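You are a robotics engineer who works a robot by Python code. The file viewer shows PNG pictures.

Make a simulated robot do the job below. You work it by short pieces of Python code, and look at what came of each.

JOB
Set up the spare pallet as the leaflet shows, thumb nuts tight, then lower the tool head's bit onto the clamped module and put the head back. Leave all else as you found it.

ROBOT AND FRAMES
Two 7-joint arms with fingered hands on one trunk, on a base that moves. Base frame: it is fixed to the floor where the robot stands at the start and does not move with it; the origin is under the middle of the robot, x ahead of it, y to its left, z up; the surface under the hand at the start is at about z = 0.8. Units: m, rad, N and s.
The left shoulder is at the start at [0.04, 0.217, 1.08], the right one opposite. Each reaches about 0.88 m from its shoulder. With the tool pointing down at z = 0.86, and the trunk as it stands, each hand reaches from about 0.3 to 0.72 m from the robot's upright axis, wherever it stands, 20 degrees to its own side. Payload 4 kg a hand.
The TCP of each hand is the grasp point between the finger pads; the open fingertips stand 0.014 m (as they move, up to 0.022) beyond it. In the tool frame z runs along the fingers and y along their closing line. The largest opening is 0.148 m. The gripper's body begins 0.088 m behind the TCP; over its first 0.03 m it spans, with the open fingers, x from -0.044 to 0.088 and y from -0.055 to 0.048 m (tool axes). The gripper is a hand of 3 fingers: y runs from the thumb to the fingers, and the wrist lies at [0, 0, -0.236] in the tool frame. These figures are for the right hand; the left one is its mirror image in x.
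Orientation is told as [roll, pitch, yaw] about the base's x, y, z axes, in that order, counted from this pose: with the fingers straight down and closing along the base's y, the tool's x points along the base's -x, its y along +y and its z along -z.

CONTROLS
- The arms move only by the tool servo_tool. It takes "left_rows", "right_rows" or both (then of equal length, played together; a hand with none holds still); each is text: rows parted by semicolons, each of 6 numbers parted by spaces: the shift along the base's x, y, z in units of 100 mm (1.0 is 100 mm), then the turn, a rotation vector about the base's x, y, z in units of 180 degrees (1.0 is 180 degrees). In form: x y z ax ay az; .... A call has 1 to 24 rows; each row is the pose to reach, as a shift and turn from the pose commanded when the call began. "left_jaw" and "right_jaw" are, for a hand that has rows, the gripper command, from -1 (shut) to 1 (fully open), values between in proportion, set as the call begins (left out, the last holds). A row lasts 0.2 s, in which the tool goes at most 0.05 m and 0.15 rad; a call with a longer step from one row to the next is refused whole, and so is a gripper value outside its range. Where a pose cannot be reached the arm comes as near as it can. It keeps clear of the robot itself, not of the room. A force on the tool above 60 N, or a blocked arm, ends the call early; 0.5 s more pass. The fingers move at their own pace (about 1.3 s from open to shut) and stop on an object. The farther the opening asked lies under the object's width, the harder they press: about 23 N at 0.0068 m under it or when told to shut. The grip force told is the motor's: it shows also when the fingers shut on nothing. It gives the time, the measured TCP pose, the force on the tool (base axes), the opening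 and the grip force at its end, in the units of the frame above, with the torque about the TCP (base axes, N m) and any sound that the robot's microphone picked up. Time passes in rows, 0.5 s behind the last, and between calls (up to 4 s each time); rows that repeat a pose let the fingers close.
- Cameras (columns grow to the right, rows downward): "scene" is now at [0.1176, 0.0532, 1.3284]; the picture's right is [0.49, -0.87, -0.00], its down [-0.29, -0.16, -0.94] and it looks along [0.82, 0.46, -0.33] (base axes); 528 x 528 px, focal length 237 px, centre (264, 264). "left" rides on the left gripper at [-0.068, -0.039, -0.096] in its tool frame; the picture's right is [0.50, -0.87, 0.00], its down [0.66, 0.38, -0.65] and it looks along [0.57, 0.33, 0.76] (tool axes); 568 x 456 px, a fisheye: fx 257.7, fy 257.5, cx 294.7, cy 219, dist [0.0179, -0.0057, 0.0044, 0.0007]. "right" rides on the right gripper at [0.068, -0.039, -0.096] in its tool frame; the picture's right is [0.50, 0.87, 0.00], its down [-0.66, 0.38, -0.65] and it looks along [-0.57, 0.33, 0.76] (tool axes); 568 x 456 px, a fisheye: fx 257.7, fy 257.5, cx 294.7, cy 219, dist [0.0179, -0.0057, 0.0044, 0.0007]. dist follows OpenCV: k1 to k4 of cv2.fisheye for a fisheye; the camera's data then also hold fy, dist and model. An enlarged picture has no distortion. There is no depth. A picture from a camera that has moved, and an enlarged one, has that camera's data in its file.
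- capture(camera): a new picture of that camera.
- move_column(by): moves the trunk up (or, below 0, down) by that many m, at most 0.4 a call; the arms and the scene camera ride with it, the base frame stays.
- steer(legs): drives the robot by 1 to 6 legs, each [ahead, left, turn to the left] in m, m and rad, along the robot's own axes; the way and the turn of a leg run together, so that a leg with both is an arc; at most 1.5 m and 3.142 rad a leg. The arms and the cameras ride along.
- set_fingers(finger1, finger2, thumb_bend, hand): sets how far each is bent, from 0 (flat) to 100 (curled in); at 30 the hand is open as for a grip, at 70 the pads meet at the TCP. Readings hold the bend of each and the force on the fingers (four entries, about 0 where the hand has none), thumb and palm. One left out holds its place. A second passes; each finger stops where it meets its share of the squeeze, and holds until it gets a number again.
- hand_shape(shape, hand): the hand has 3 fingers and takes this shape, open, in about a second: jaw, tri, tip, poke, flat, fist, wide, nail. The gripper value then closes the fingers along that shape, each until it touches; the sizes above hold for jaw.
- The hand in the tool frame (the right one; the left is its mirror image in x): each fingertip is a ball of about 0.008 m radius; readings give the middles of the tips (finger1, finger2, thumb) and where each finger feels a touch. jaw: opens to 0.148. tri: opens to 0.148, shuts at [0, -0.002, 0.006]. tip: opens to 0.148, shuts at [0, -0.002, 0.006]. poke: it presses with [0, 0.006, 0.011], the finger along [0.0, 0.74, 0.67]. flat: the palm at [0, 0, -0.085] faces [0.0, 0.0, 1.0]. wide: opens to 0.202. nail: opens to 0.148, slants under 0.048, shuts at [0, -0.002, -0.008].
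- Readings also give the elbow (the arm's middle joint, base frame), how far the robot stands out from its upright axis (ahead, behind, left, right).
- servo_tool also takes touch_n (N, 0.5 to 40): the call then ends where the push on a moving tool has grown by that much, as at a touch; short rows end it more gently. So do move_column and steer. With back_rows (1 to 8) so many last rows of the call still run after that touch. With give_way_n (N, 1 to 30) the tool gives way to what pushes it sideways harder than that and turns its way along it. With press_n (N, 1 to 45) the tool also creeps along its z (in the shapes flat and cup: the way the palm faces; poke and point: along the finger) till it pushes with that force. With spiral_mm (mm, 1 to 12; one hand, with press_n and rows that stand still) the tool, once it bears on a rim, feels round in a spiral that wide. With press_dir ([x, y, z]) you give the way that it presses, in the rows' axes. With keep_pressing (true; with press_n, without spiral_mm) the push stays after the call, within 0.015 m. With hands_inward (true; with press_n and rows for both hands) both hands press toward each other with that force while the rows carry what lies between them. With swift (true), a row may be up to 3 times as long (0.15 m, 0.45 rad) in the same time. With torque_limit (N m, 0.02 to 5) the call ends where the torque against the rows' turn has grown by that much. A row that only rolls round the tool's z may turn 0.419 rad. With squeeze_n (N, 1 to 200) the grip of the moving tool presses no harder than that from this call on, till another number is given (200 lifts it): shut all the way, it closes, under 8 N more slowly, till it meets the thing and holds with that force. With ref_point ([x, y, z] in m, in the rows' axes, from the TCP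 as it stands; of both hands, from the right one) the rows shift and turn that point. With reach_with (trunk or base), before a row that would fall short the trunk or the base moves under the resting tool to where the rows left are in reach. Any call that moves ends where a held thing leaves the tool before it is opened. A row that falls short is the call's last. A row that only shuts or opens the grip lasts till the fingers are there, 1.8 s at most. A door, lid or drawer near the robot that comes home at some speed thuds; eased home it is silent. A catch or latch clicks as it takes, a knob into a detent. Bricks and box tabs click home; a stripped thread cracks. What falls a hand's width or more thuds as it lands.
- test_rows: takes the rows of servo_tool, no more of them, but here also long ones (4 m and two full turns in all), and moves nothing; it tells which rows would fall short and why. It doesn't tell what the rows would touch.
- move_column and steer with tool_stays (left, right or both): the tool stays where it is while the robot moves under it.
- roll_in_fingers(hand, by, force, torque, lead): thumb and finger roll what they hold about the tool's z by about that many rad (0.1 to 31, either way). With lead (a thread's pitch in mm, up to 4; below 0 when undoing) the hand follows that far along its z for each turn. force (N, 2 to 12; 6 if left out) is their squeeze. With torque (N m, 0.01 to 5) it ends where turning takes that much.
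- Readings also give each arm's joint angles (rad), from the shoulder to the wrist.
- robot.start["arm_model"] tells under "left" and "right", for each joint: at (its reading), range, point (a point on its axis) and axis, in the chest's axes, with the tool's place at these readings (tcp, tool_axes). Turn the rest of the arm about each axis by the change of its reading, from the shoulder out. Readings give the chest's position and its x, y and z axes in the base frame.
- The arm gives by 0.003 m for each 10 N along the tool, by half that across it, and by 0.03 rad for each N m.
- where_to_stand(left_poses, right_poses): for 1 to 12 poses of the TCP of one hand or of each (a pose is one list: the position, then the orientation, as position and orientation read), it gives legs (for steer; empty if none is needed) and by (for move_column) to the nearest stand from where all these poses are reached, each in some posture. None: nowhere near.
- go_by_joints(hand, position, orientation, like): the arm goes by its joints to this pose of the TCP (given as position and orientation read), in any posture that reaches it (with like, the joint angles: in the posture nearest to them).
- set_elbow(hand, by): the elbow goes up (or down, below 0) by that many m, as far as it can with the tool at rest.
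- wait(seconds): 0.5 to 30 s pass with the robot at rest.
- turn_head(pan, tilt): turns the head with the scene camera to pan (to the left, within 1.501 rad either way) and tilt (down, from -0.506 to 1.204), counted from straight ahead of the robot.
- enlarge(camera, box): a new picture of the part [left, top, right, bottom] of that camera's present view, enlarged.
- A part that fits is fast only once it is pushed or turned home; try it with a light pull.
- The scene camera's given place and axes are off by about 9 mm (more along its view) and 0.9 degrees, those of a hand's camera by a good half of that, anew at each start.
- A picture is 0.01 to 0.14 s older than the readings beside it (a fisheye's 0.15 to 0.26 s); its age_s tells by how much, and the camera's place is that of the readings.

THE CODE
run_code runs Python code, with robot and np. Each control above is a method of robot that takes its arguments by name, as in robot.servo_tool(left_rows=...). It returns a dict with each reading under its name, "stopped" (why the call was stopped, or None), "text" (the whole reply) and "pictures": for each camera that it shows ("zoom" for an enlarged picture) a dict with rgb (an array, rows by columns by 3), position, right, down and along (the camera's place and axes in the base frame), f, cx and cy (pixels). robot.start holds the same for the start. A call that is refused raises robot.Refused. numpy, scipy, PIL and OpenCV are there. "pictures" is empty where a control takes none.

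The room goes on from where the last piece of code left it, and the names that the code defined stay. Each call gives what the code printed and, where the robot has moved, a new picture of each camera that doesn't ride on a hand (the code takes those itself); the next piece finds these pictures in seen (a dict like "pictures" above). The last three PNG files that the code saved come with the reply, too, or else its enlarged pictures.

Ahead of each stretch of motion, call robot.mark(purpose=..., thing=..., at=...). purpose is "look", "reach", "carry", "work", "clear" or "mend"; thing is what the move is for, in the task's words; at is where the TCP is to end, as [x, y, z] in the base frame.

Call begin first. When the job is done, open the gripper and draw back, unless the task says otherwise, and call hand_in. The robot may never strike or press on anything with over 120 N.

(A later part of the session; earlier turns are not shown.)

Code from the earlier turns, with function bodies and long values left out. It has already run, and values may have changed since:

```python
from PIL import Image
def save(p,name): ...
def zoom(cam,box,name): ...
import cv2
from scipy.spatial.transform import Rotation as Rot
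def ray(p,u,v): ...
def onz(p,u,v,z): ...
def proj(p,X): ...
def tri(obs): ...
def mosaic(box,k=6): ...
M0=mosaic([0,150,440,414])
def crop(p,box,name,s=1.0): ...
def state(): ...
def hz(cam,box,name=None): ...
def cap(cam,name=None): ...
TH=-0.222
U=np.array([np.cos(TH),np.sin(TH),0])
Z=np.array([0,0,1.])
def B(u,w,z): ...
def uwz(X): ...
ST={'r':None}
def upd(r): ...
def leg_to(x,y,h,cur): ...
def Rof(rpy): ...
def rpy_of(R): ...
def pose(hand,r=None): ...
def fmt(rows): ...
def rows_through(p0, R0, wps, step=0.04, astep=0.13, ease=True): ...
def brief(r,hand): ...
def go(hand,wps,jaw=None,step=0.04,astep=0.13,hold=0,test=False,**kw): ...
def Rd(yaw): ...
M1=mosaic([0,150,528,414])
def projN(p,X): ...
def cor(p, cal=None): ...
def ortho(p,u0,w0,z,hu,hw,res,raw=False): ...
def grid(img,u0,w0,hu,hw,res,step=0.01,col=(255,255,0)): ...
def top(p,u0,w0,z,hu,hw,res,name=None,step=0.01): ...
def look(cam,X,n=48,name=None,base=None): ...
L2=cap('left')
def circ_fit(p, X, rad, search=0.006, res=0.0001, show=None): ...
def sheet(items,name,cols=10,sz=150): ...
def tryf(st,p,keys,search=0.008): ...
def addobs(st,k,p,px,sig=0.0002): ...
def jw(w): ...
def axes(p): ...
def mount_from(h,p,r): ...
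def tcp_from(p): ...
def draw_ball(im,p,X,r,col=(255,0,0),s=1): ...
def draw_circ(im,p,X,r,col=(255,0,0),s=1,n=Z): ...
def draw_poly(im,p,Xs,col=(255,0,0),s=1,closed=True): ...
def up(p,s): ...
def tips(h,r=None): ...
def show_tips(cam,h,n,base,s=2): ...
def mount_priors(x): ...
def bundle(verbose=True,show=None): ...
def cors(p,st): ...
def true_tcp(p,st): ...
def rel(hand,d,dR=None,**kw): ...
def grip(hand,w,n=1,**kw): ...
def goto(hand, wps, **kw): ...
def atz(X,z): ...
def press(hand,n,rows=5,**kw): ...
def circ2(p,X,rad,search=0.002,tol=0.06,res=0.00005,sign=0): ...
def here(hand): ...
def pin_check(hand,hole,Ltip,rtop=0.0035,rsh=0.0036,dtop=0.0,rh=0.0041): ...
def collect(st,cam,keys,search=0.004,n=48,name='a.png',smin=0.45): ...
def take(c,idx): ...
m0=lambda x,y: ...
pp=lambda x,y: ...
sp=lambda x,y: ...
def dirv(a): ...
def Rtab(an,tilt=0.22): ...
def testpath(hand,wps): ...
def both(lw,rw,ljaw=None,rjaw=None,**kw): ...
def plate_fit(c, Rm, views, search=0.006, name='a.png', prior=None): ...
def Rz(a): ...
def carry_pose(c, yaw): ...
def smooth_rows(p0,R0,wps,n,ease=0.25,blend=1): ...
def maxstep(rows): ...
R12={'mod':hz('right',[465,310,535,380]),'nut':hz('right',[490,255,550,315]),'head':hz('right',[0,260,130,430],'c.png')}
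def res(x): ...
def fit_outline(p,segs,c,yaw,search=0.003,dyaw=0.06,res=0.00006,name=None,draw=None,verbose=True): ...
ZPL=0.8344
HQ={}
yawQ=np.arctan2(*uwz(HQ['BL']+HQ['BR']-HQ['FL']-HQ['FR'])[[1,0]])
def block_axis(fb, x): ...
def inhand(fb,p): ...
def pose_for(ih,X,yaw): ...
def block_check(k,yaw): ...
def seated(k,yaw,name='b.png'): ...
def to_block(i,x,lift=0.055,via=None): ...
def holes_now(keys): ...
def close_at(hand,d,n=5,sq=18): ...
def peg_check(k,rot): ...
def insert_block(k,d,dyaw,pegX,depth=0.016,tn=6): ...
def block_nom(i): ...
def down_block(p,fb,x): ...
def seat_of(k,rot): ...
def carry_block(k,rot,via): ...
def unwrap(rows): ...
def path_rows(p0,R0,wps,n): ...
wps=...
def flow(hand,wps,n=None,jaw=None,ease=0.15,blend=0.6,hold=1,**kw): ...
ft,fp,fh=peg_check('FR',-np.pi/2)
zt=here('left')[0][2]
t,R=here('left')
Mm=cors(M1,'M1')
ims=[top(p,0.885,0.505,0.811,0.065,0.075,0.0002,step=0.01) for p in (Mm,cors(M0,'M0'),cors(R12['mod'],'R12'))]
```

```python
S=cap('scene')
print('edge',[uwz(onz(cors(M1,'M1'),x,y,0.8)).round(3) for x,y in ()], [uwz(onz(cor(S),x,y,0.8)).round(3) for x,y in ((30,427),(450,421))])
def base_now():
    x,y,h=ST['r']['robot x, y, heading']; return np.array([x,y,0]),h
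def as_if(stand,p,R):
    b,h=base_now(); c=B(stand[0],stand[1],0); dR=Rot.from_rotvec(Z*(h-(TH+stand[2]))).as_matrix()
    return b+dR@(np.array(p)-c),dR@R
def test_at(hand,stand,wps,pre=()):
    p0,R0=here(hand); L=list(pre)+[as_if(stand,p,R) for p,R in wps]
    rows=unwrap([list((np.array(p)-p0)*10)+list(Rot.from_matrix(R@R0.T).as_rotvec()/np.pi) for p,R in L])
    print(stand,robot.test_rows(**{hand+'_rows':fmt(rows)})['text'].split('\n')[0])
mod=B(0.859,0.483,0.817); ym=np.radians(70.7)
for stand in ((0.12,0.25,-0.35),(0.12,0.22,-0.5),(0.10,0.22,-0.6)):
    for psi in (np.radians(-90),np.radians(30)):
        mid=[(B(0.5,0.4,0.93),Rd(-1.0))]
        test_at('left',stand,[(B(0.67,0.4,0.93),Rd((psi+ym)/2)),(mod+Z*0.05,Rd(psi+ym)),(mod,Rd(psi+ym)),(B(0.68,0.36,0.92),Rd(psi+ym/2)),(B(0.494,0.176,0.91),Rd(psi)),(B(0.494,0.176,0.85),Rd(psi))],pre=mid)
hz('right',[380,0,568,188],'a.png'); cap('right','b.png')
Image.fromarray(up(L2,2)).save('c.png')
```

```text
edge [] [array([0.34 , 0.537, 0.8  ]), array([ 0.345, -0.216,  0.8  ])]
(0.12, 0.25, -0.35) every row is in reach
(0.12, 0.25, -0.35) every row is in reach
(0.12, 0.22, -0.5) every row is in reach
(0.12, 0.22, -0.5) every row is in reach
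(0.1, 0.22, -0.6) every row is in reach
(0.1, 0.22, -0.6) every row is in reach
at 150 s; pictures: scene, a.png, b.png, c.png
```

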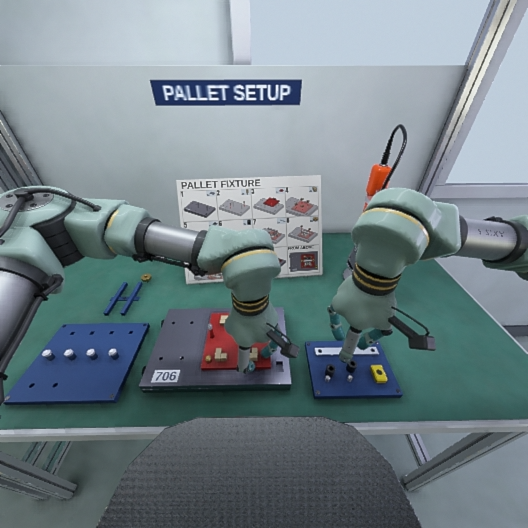

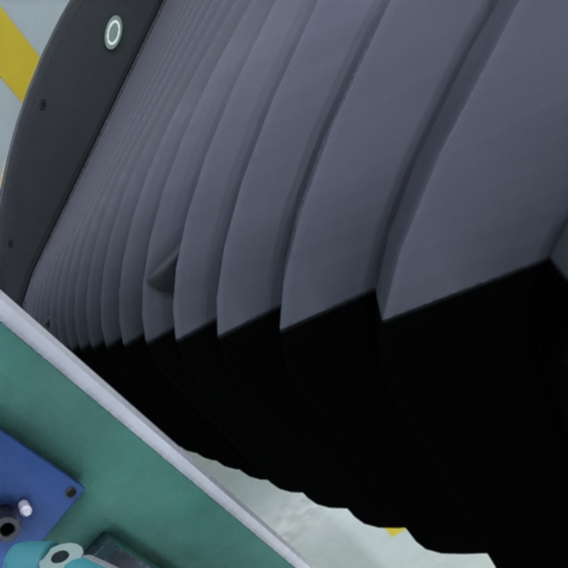

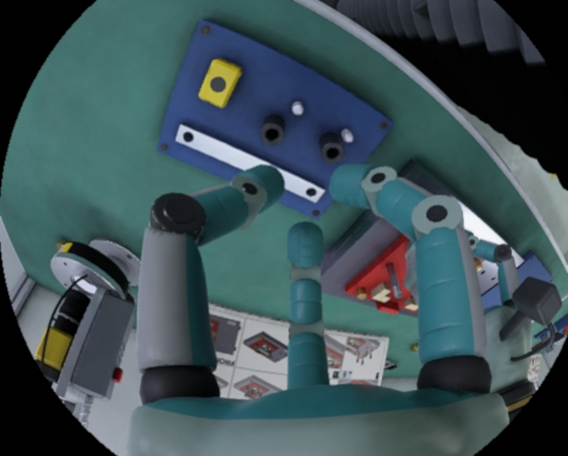

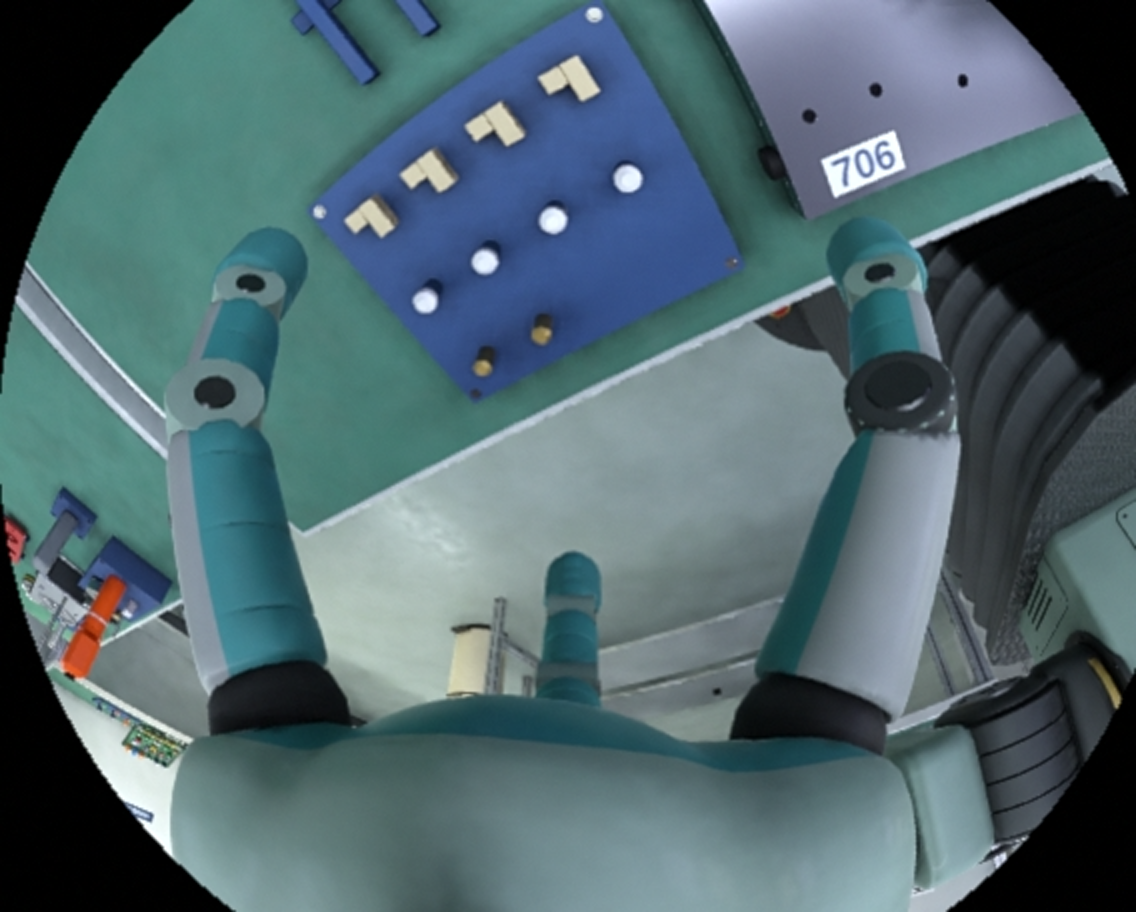

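```python
pz=hz('right',[380,0,568,188])
b,h=base_now(); Rb_=Rot.from_rotvec(Z*h).as_matrix()
def inter(r1,r2):
    (o1,d1),(o2,d2)=r1,r2; s=np.linalg.solve(np.stack([d1[:2],-d2[:2]],1),(o2-o1)[:2]); X=o1+d1*s[0]; return (Rb_.T@(X-b)).round(3),(o2+d2*s[1])[2].round(3)
print('right corner',inter(ray(cor(pz),382,320),ray(cor(L2),1105/2,181/2)))
print('left corner',inter(ray(cor(pz),490,555),ray(cor(L2),1062/2,343/2)))
print([uwz(onz(cor(S),x,y,0.8)).round(3) for x,y in ((30,436),(450,430))])
for stand in ((0.085,0.25,-0.6),(0.095,0.25,-0.5),(0.10,0.27,-0.45)):
    psi=np.radians(-90); mid=[(B(0.5,0.4,0.93),Rd(-1.0))]
    test_at('left',stand,[(B(0.67,0.4,0.93),Rd((psi+ym)/2)),(mod+Z*0.05+U*0.012,Rd(psi+ym)),(mod+U*0.012,Rd(psi+ym)),(B(0.68,0.36,0.92),Rd(psi+ym/2)),(B(0.494,0.176,0.91),Rd(psi)),(B(0.494,0.176,0.85),Rd(psi))],pre=mid)
```

```text
right corner (array([ 0.225, -0.1  ,  0.885]), np.float64(0.753))
left corner (array([0.22 , 0.098, 0.868]), np.float64(0.895))
[array([0.327, 0.526, 0.8  ]), array([ 0.331, -0.207,  0.8  ])]
(0.085, 0.25, -0.6) every row is in reach
(0.095, 0.25, -0.5) every row is in reach
(0.1, 0.27, -0.45) every row is in reach
at 150 s; pictures: scene, 694_zoom.png
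```

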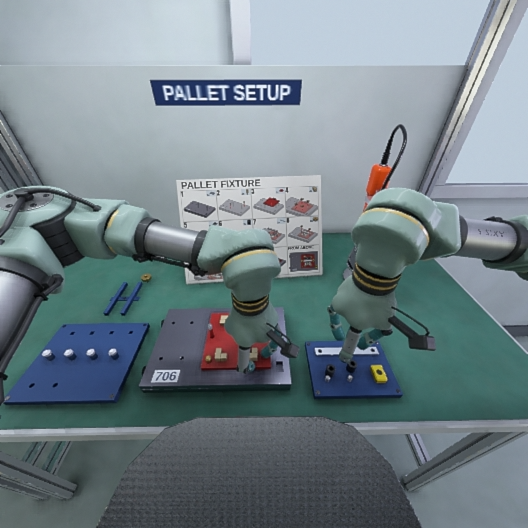

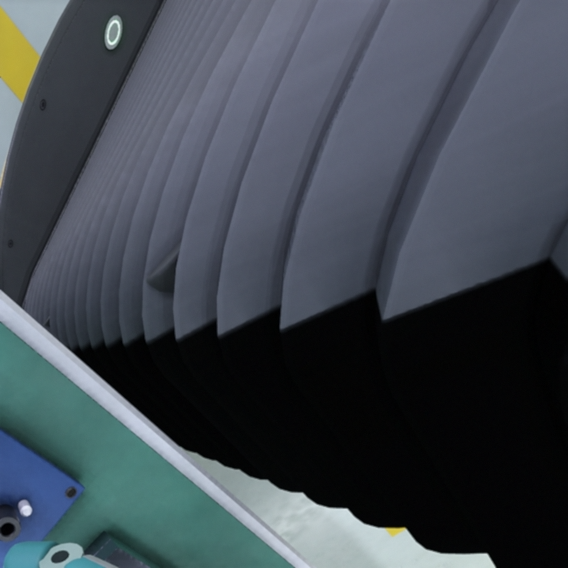

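```python
ST2=(0.07,0.25,-0.66); psi=np.radians(-90)
test_at('left',ST2,[(B(0.66,0.39,0.93),Rd(psi+ym)),(mod+Z*0.05+U*0.006,Rd(psi+ym)),(mod+U*0.006,Rd(psi+ym)),(B(0.68,0.36,0.92),Rd(psi+ym/2)),(B(0.494,0.176,0.91),Rd(psi)),(B(0.494,0.176,0.85),Rd(psi)),(B(0.6,0.35,0.92),Rd(psi/2)),(B(0.745,0.49,0.81),Rd(-0.3))],pre=[(B(0.5,0.4,0.93),Rd(-1.0))])
t,R=here('left')
r=goto('left',[(t+Z*0.02,None,0.01),(t+Z*0.06,None,0.03)])
seated('FR',yawQ-np.pi/2,'a.png')
robot.mark(purpose='reach',thing='module',at=list(mod))
r=flow('left',[(B(0.45,0.35,0.925),Rd(-0.8)),(B(0.45,0.58,0.93),Rd(0.32))],jaw=jw(0.088),hold=0)
M14=mosaic([140,296,316,384]); top(M14,0.5,0.176,ZPL+0.0112,0.08,0.08,0.00015,'b.png');
```

```text
(0.07, 0.25, -0.66) every row is in reach
t 151.8 stop: None | left uwz [0.4489 0.1419 0.9067] rpy [0.001, 0.0, -2.094] F [0.5, 0.2, -0.2] M [0.02, 0.01, -0.02] w 0.0295 g 0.1 ff [0.0, 0.0, 0.0, 0.0, 0.1, 0.0]
    ["left joints allow a turn about the tool's z of: [0.698, -5.934]"]
   cam-tcp [448.8 141.4 906.8] [ 0.0012 -0.0005 -1.8726] aim [449.2 140.9 913.1]
t 156.5 stop: None | left uwz [0.4501 0.58   0.9313] rpy [0.004, 0.002, 0.101] F [0.1, 0.6, 0.5] M [0.01, -0.01, 0.01] w 0.0874 g 0.1 ff [0.0, 0.0, 0.1, 0.0, 0.0, 0.0]
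    ["left joints allow a turn about the tool's z of: [1.571, -4.538]"]
   rows 17 cam-tcp [449.2 579.  931.1] aim [450. 580. 930.]
at 157 s; pictures: scene, a.png, b.png
```

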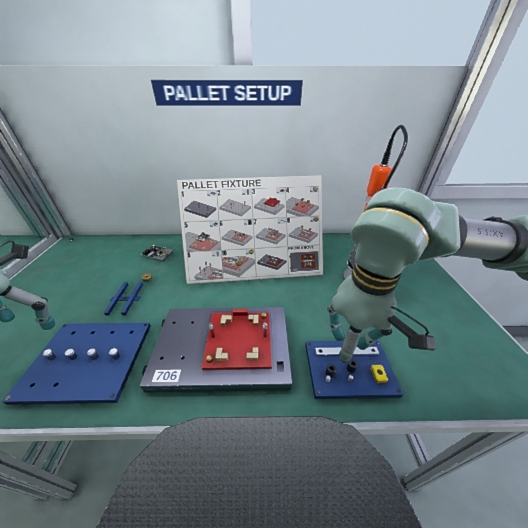

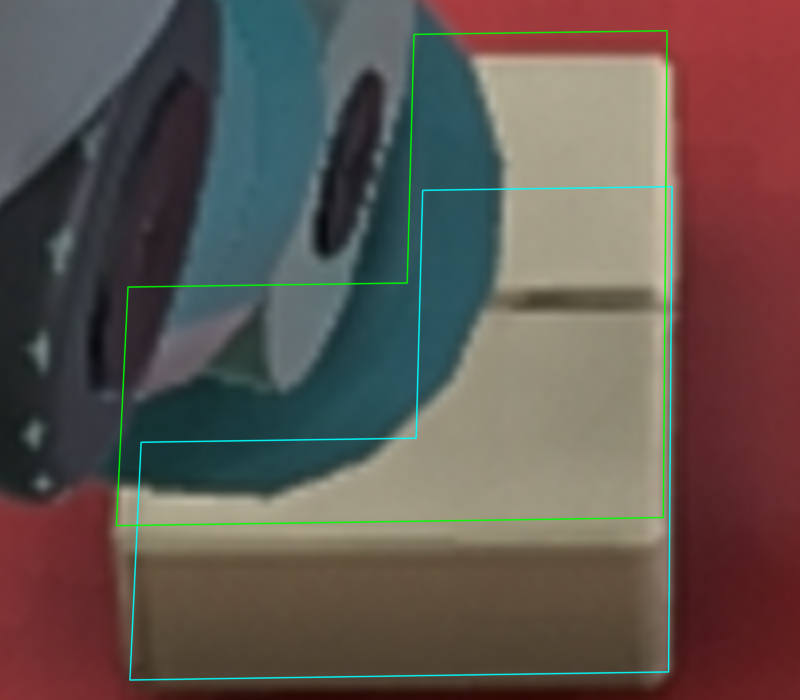

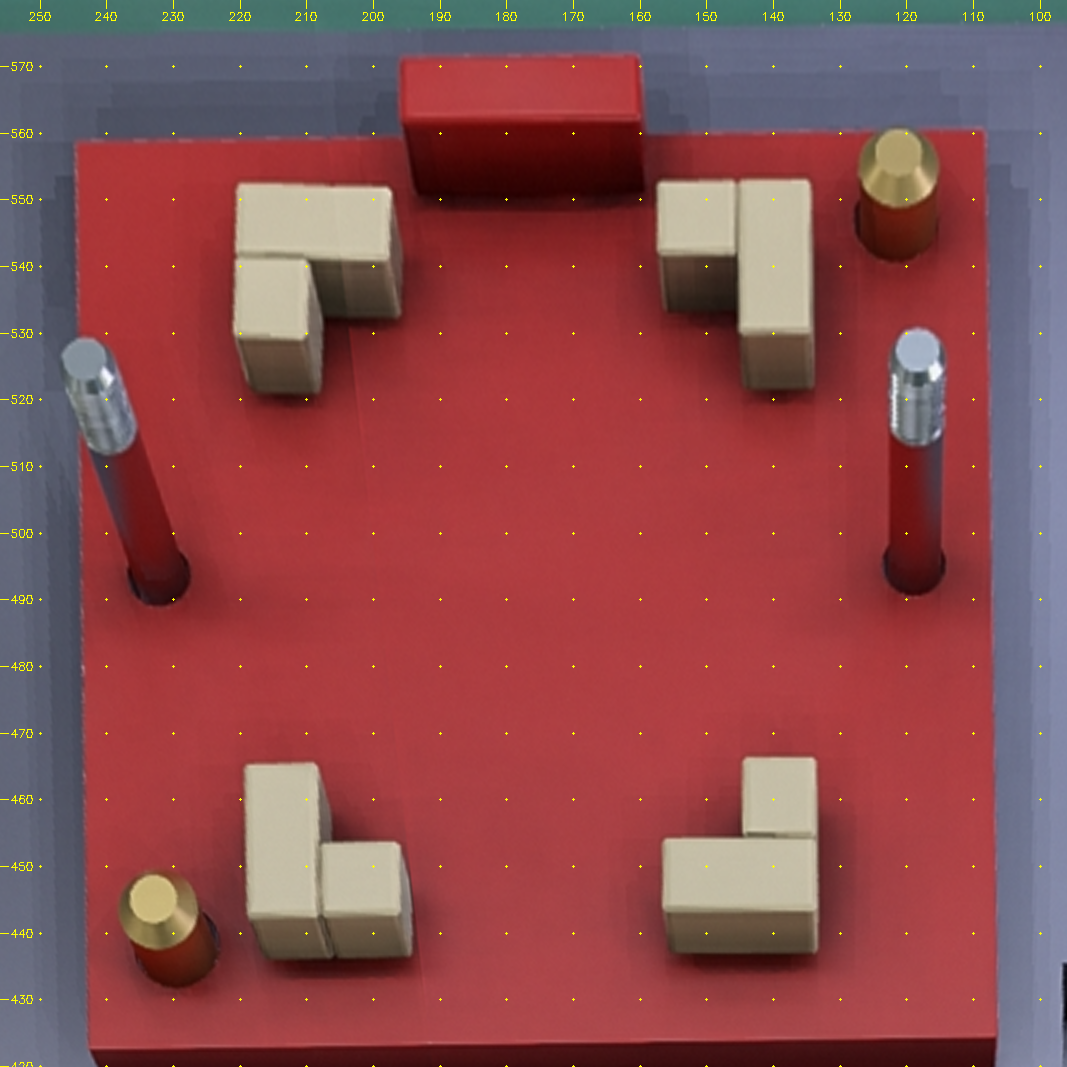

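```python
c=B(ST2[0],ST2[1],0); leg=leg_to(c[0],c[1],TH+ST2[2],ST['r']['robot x, y, heading']); print(leg)
r=upd(robot.steer(legs=[leg])); brief(r,'left'); brief(r,'right'); print(r['robot x, y, heading'],uwz(base_now()[0]))
r=upd(robot.turn_head(pan=0.70,tilt=0.65))
```

```text
[-0.03973086234713262, 0.11886795241570991, -0.661]
t 159.1 stop: None | left uwz [0.6516 0.3678 0.932 ] rpy [0.003, 0.002, -0.569] F [0.7, 0.7, 0.2] M [0.03, 0.02, 0.0] w 0.0874 g 0.0 ff [0.0, 0.1, 0.0, 0.1, 0.1, 0.0]
t 159.1 stop: None | right uwz [ 0.2561 -0.1012  0.9113] rpy [0.0, 0.002, -0.897] F [-0.3, 0.9, 0.0] M [-0.03, 0.03, -0.01] w 0.0275 g 0.0 ff [0.1, 0.1, 0.0, 0.1, 0.1, 0.0]
[0.1253, 0.2274, -0.891] [0.0722 0.2494 0.    ]
at 161 s; pictures: scene
```

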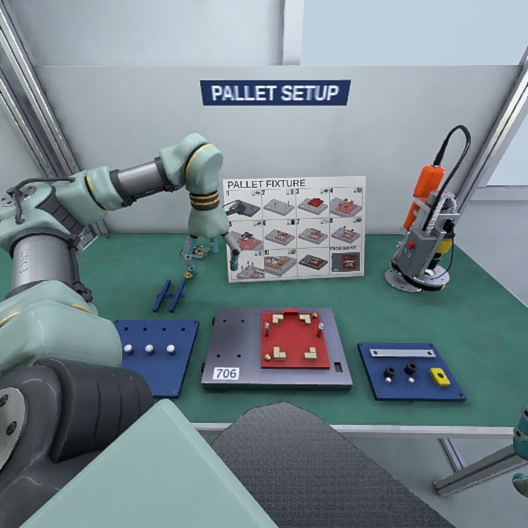

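```python
bS,cS=collect('S15','scene',['A','Bh','C','D','r1','r2','r3','r4','tag','l2','l4','b1','b2'],0.006,name='a.png')
take(cS,[i for i,c in enumerate(cS) if c[3]['s']>0.7])
bundle(False,show=['S15','E','F'])
M15=mosaic([380,115,490,300]); crop(M15,[0,0,680,1130],'b.png',1.3)
Rm_=Rd(psi+ym)
r=flow('left',[(mod+B(-0.06,-0.01,0.085),Rm_),(mod+Z*0.045,Rm_,0.025)])
L16=cap('left','c.png')
```

```text
A [0.2 0.5] 3.88 0.93 | Bh [0.2 0.6] 3.88 0.91 | C [0.1 0.4] 3.99 0.88 | D [0.2 0.5] 3.99 0.94 | r1 [-0.   0.7] 4.0 0.9 | r2 [0.4 0.5] 3.69 0.88 | r3 [0.3 0.4] 3.8 0.88 | r4 [0.3 0.4] 3.8 0.9 | tag [0.3 0.7] 5.68 0.96 | l2 [0.2 0.6] 3.9 0.9 | l4 [0.2 0.5] 3.59 0.85 | b1 [0.2 0.5] 4.62 0.96 | b2 [0.1 0.7] 4.62 0.94 | 
scene [ -6.6   6.3   4.8   5.2   4.7 -10.7] +- [1.7 1.8 1.4 1.  1.2 1.1]
left [-2.2 -2.   2.2  6.7  2.5 -5.7] +- [2.8 2.3 1.8 0.4 0.9 1. ]
right [ 1.   2.4 -0.6 -6.7 -1.3 -0.9] +- [1.8 1.5 1.7 0.4 0.7 1. ]
E [443.6 231.7 826.4] [0.5 0.5 1. ]
F [554.5 121.2 826.4] [0.5 0.5 1. ]
rms mm 0.15539434764665258 [('R0', 'l4', 0.61), ('S8', 'tmp1', 0.49), ('L8', 'tmp1', 0.48), ('M0', 'r4', 0.48), ('M1', 'l4', 0.47)]
S15 [-0.1  0.6 -0.1  0.1  0.  -0.1]
mount [ 0.9 -1.1 -0.1  0.9 -0.3  1.2 -0.6 -0.7]
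t 162.7 stop: None | left uwz [0.8591 0.4835 0.861 ] rpy [0.0, 0.003, -0.56] F [-0.2, -0.5, 0.1] M [0.03, 0.03, -0.01] w 0.0874 g 0.1 ff [0.0, 0.0, 0.0, 0.1, 0.1, 0.1]
    ["left joints allow a turn about the tool's z of: [0.698, -5.411]"]
   rows 8 cam-tcp [859.4 483.2 860.9] aim [859. 483. 862.]
at 163 s; pictures: scene, a.png, b.png, c.png
```

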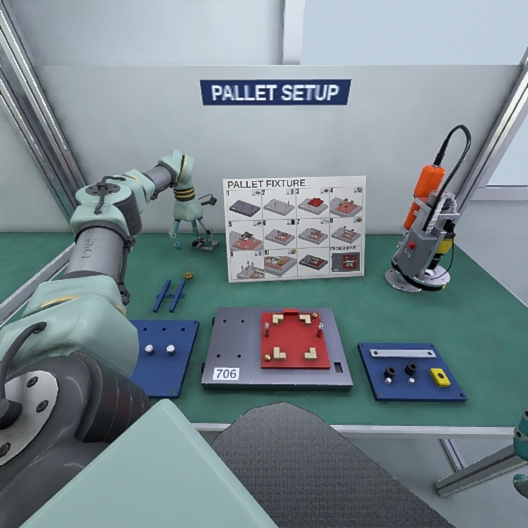

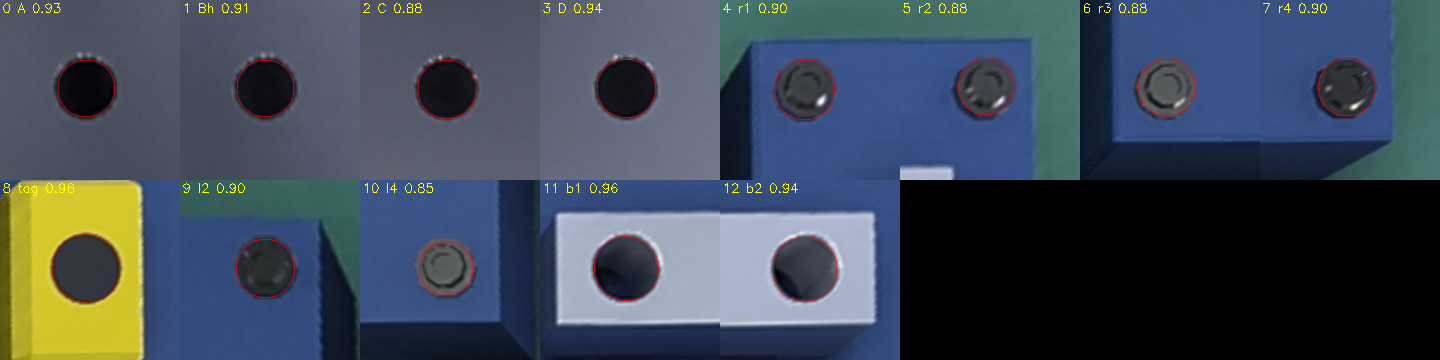

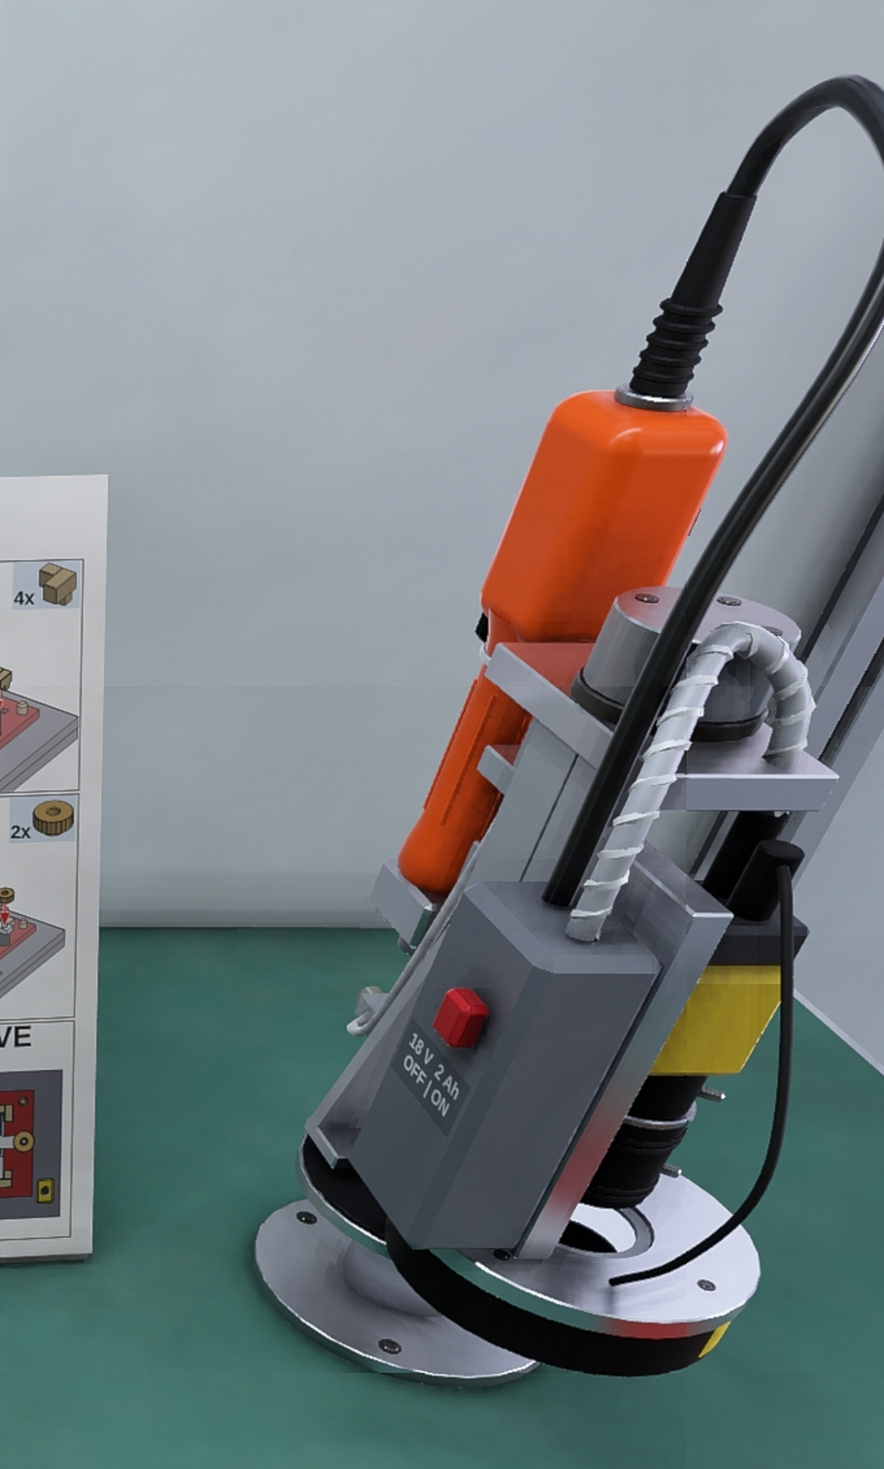

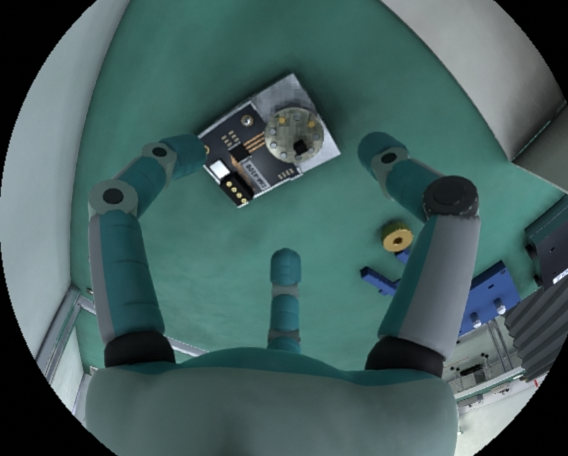

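```python
pm=look('left',B(0.861,0.489,0.813),n=85,base=L16); Image.fromarray(up(pm,2.4)).save('a.png')
top(pm,0.861,0.489,0.812,0.06,0.065,0.00011,'b.png')
psm=look('scene',B(0.861,0.489,0.813),n=44); Image.fromarray(up(psm,6)).crop((1084,1234,2084,1934)).save('c.png')
pn=look('left',B(0.745,0.49,0.81),n=40,base=L16)
```

```text
at 163 s; pictures: a.png, b.png, c.png
```

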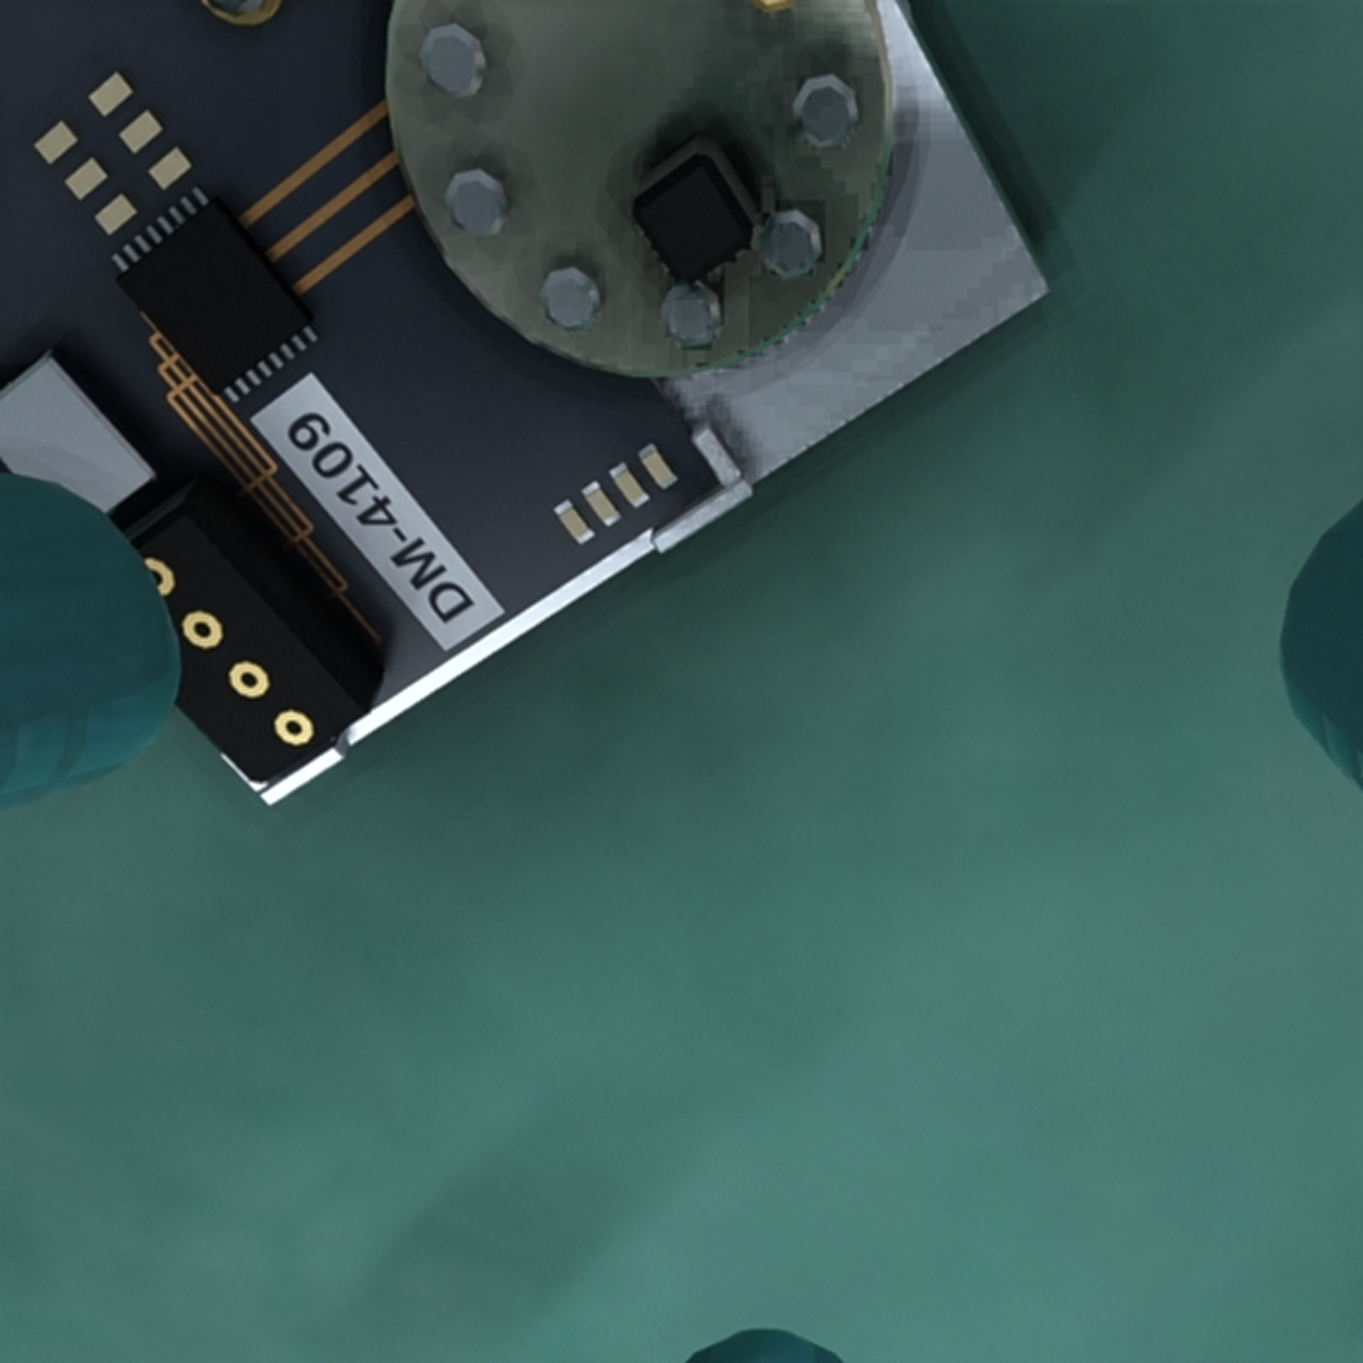

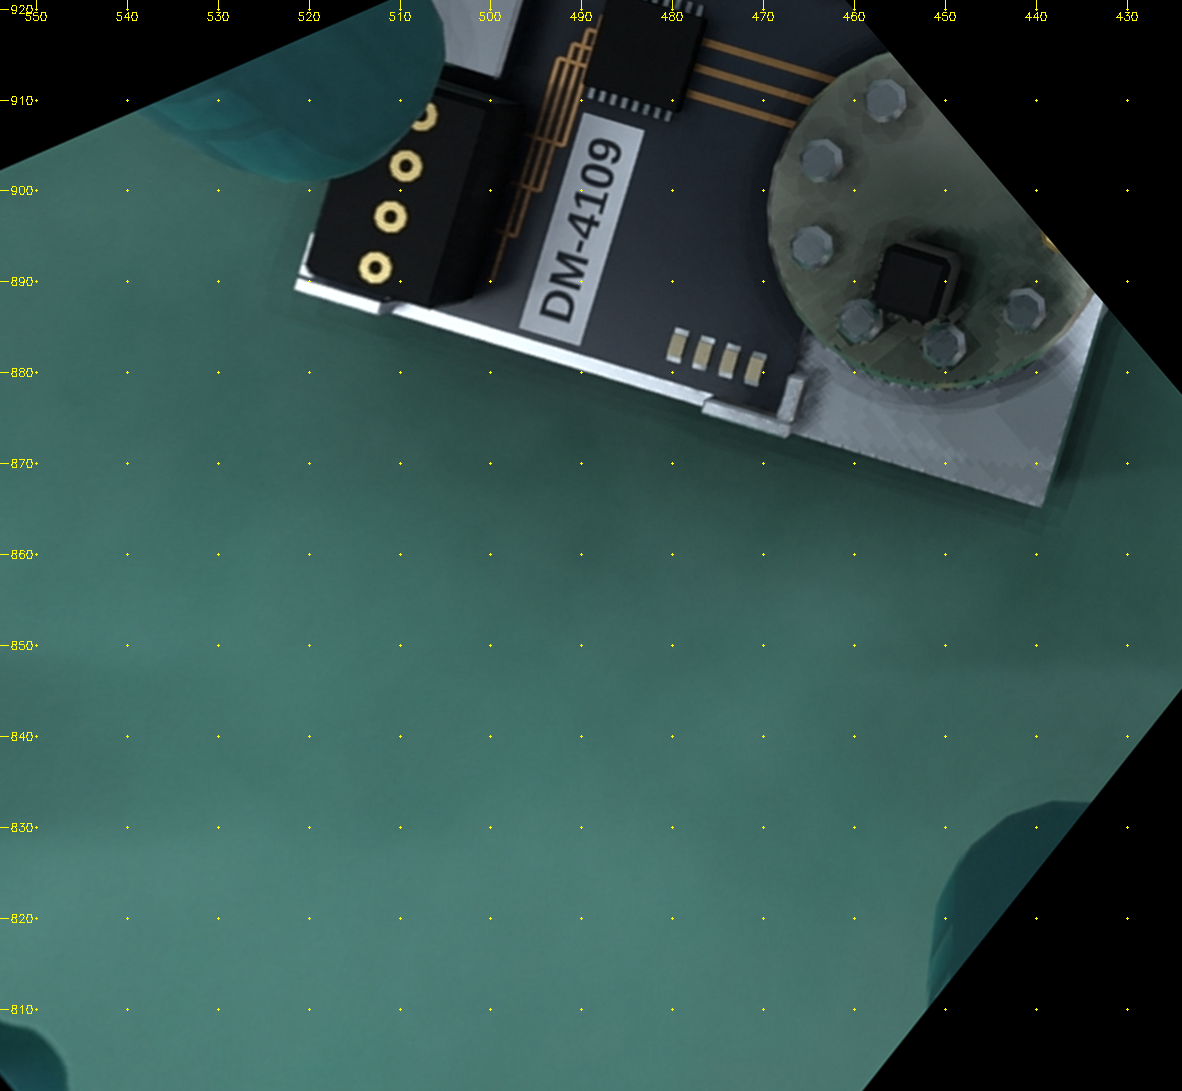

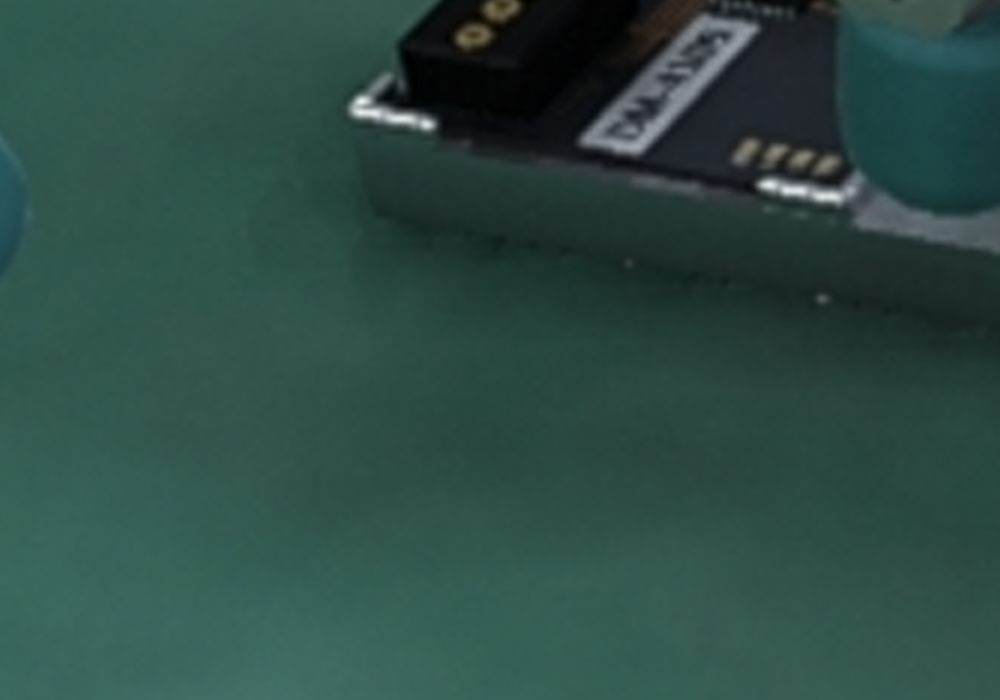

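```python
Sn=cap('scene')
ims=[]
for p_ in (bS,Sn,S):
    ims.append(top(p_,0.85,0.48,0.812,0.14,0.1,0.0004,step=0.02))
Image.fromarray(np.hstack(ims)).save('a.png')
Image.fromarray(np.hstack([cv2.resize(p_['rgb'][200:300,150:250],None,fx=7,fy=7,interpolation=cv2.INTER_CUBIC) for p_ in (bS,Sn)])).save('b.png')
print(ST['r']['text'])
```

```text
clock: 162.7
left_position: [0.9445, 0.2825, 0.861]
left_orientation: [0.0, 0.003, -0.56]
left_force: [-0.2, -0.5, 0.1]
left_moment: [0.03, 0.03, -0.01]
left_gripper_width: 0.0874
left_grip_force: 0.1
left_shape: jaw
left_bend: [46.0, 46.0, 47.0]
left_finger forces: [0.0, 0.0, 0.0, 0.1, 0.1, 0.1]
left_fingertips: [[-0.0452, 0.026, 0.0069], [0.0453, 0.0258, 0.0059], [-0.0001, -0.0518, 0.0059]]
left_joint angles: [1.765, 1.126, -1.834, 0.733, -2.065, 1.909, -2.257]
left_elbow: [0.6838, 0.3935, 1.0991]
right_position: [0.2276, -0.1555, 0.9111]
right_orientation: [0.0, 0.002, -0.897]
right_force: [-0.2, 0.0, -0.3]
right_moment: [0.01, -0.01, -0.02]
right_gripper_width: 0.0275
right_grip_force: 0.1
right_shape: jaw
right_bend: [63.0, 63.0, 62.0]
right_finger forces: [0.0, 0.1, 0.1, 0.0, 0.0, 0.1]
right_fingertips: [[0.0188, 0.0112, 0.0061], [-0.019, 0.0111, 0.0055], [-0.0003, -0.0218, 0.0068]]
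right_joint angles: [1.669, 0.728, -1.379, 2.285, -2.079, 2.122, 2.424]
right_elbow: [-0.0042, -0.3033, 1.1035]
left joints allow a turn about the tool's z of: [0.698, -5.411]
trunk travel left (down, up): [-0.239, 0.267]
robot x, y, heading: [0.1253, 0.2274, -0.891]
stands out: [0.576, 0.276, 0.738, 0.505]
chest position: [0.1313, 0.2248, 1.0688]
chest axes: [[0.627, -0.779, -0.0043], [0.779, 0.627, -0.0015], [0.0039, -0.0024, 1.0]]
head pan, tilt: [0.702, 0.651]
at 163 s; pictures: a.png, b.png
```

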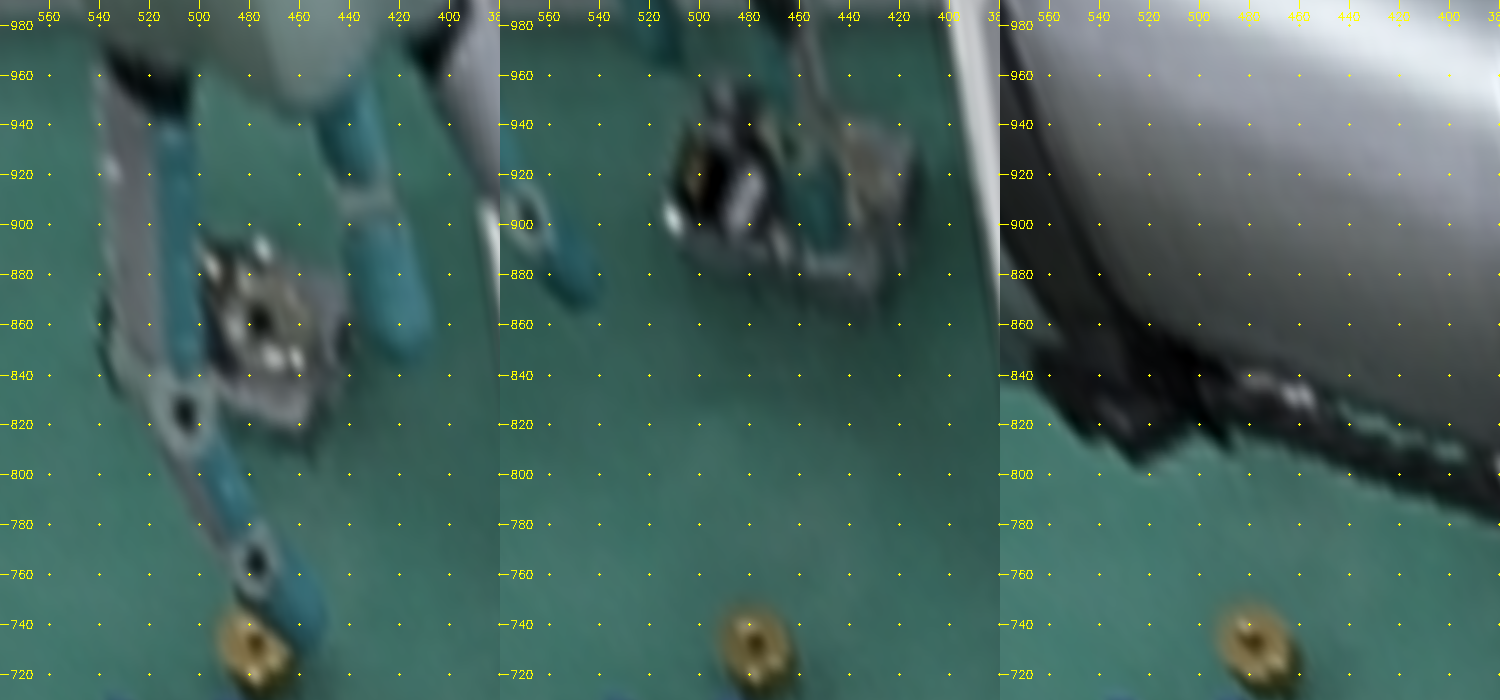

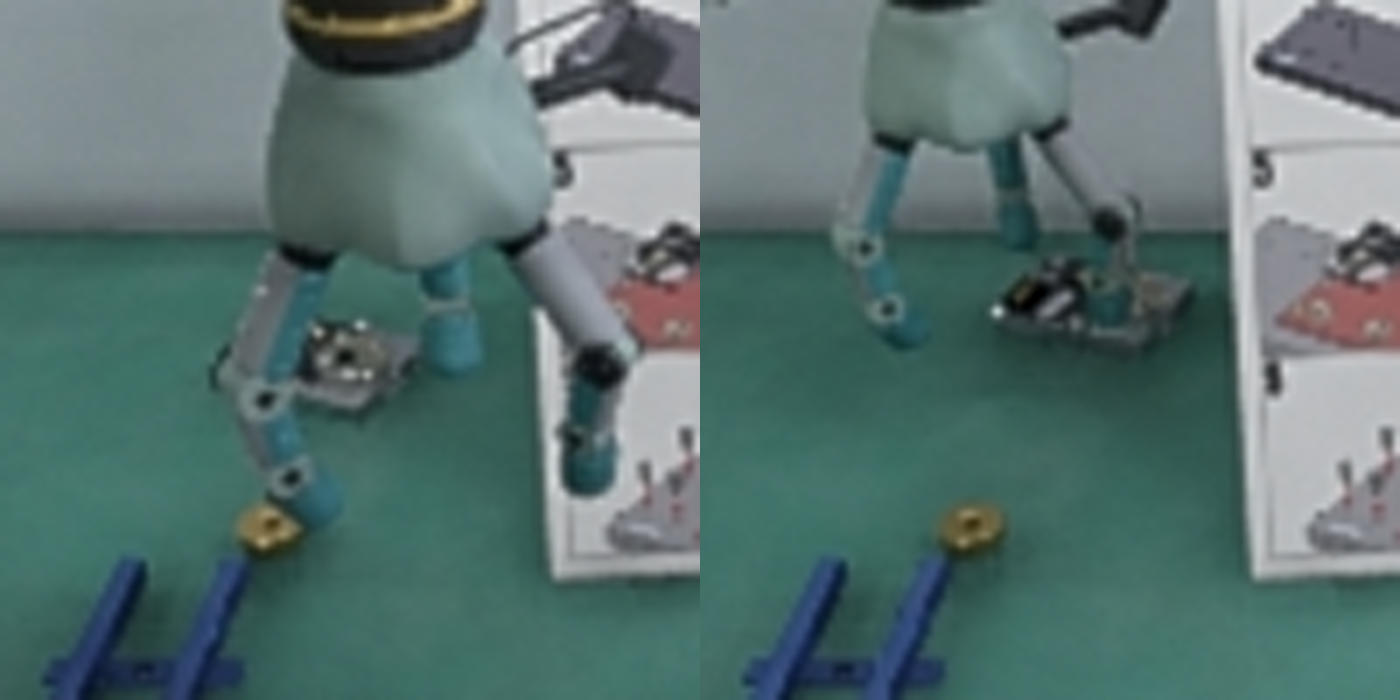

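```python
r=upd(robot.wait(seconds=1.0)); brief(r,'left')
L17=cap('left','c.png')
pm=look('left',B(0.915,0.465,0.813),n=85,base=L17)
top(pm,0.915,0.46,0.812,0.07,0.07,0.00013,'a.png')
psm=look('scene',B(0.915,0.465,0.813),n=44); top(psm,0.915,0.46,0.812,0.07,0.07,0.00013,'b.png');
```

```text
t 163.8 stop: None | left uwz [0.8589 0.4835 0.8613] rpy [0.002, 0.001, -0.56] F [0.3, -1.0, 0.0] M [0.0, -0.03, -0.02] w 0.0874 g 0.0 ff [0.1, 0.0, 0.0, 0.0, 0.0, 0.0]
at 164 s; pictures: scene, c.png, a.png, b.png
```

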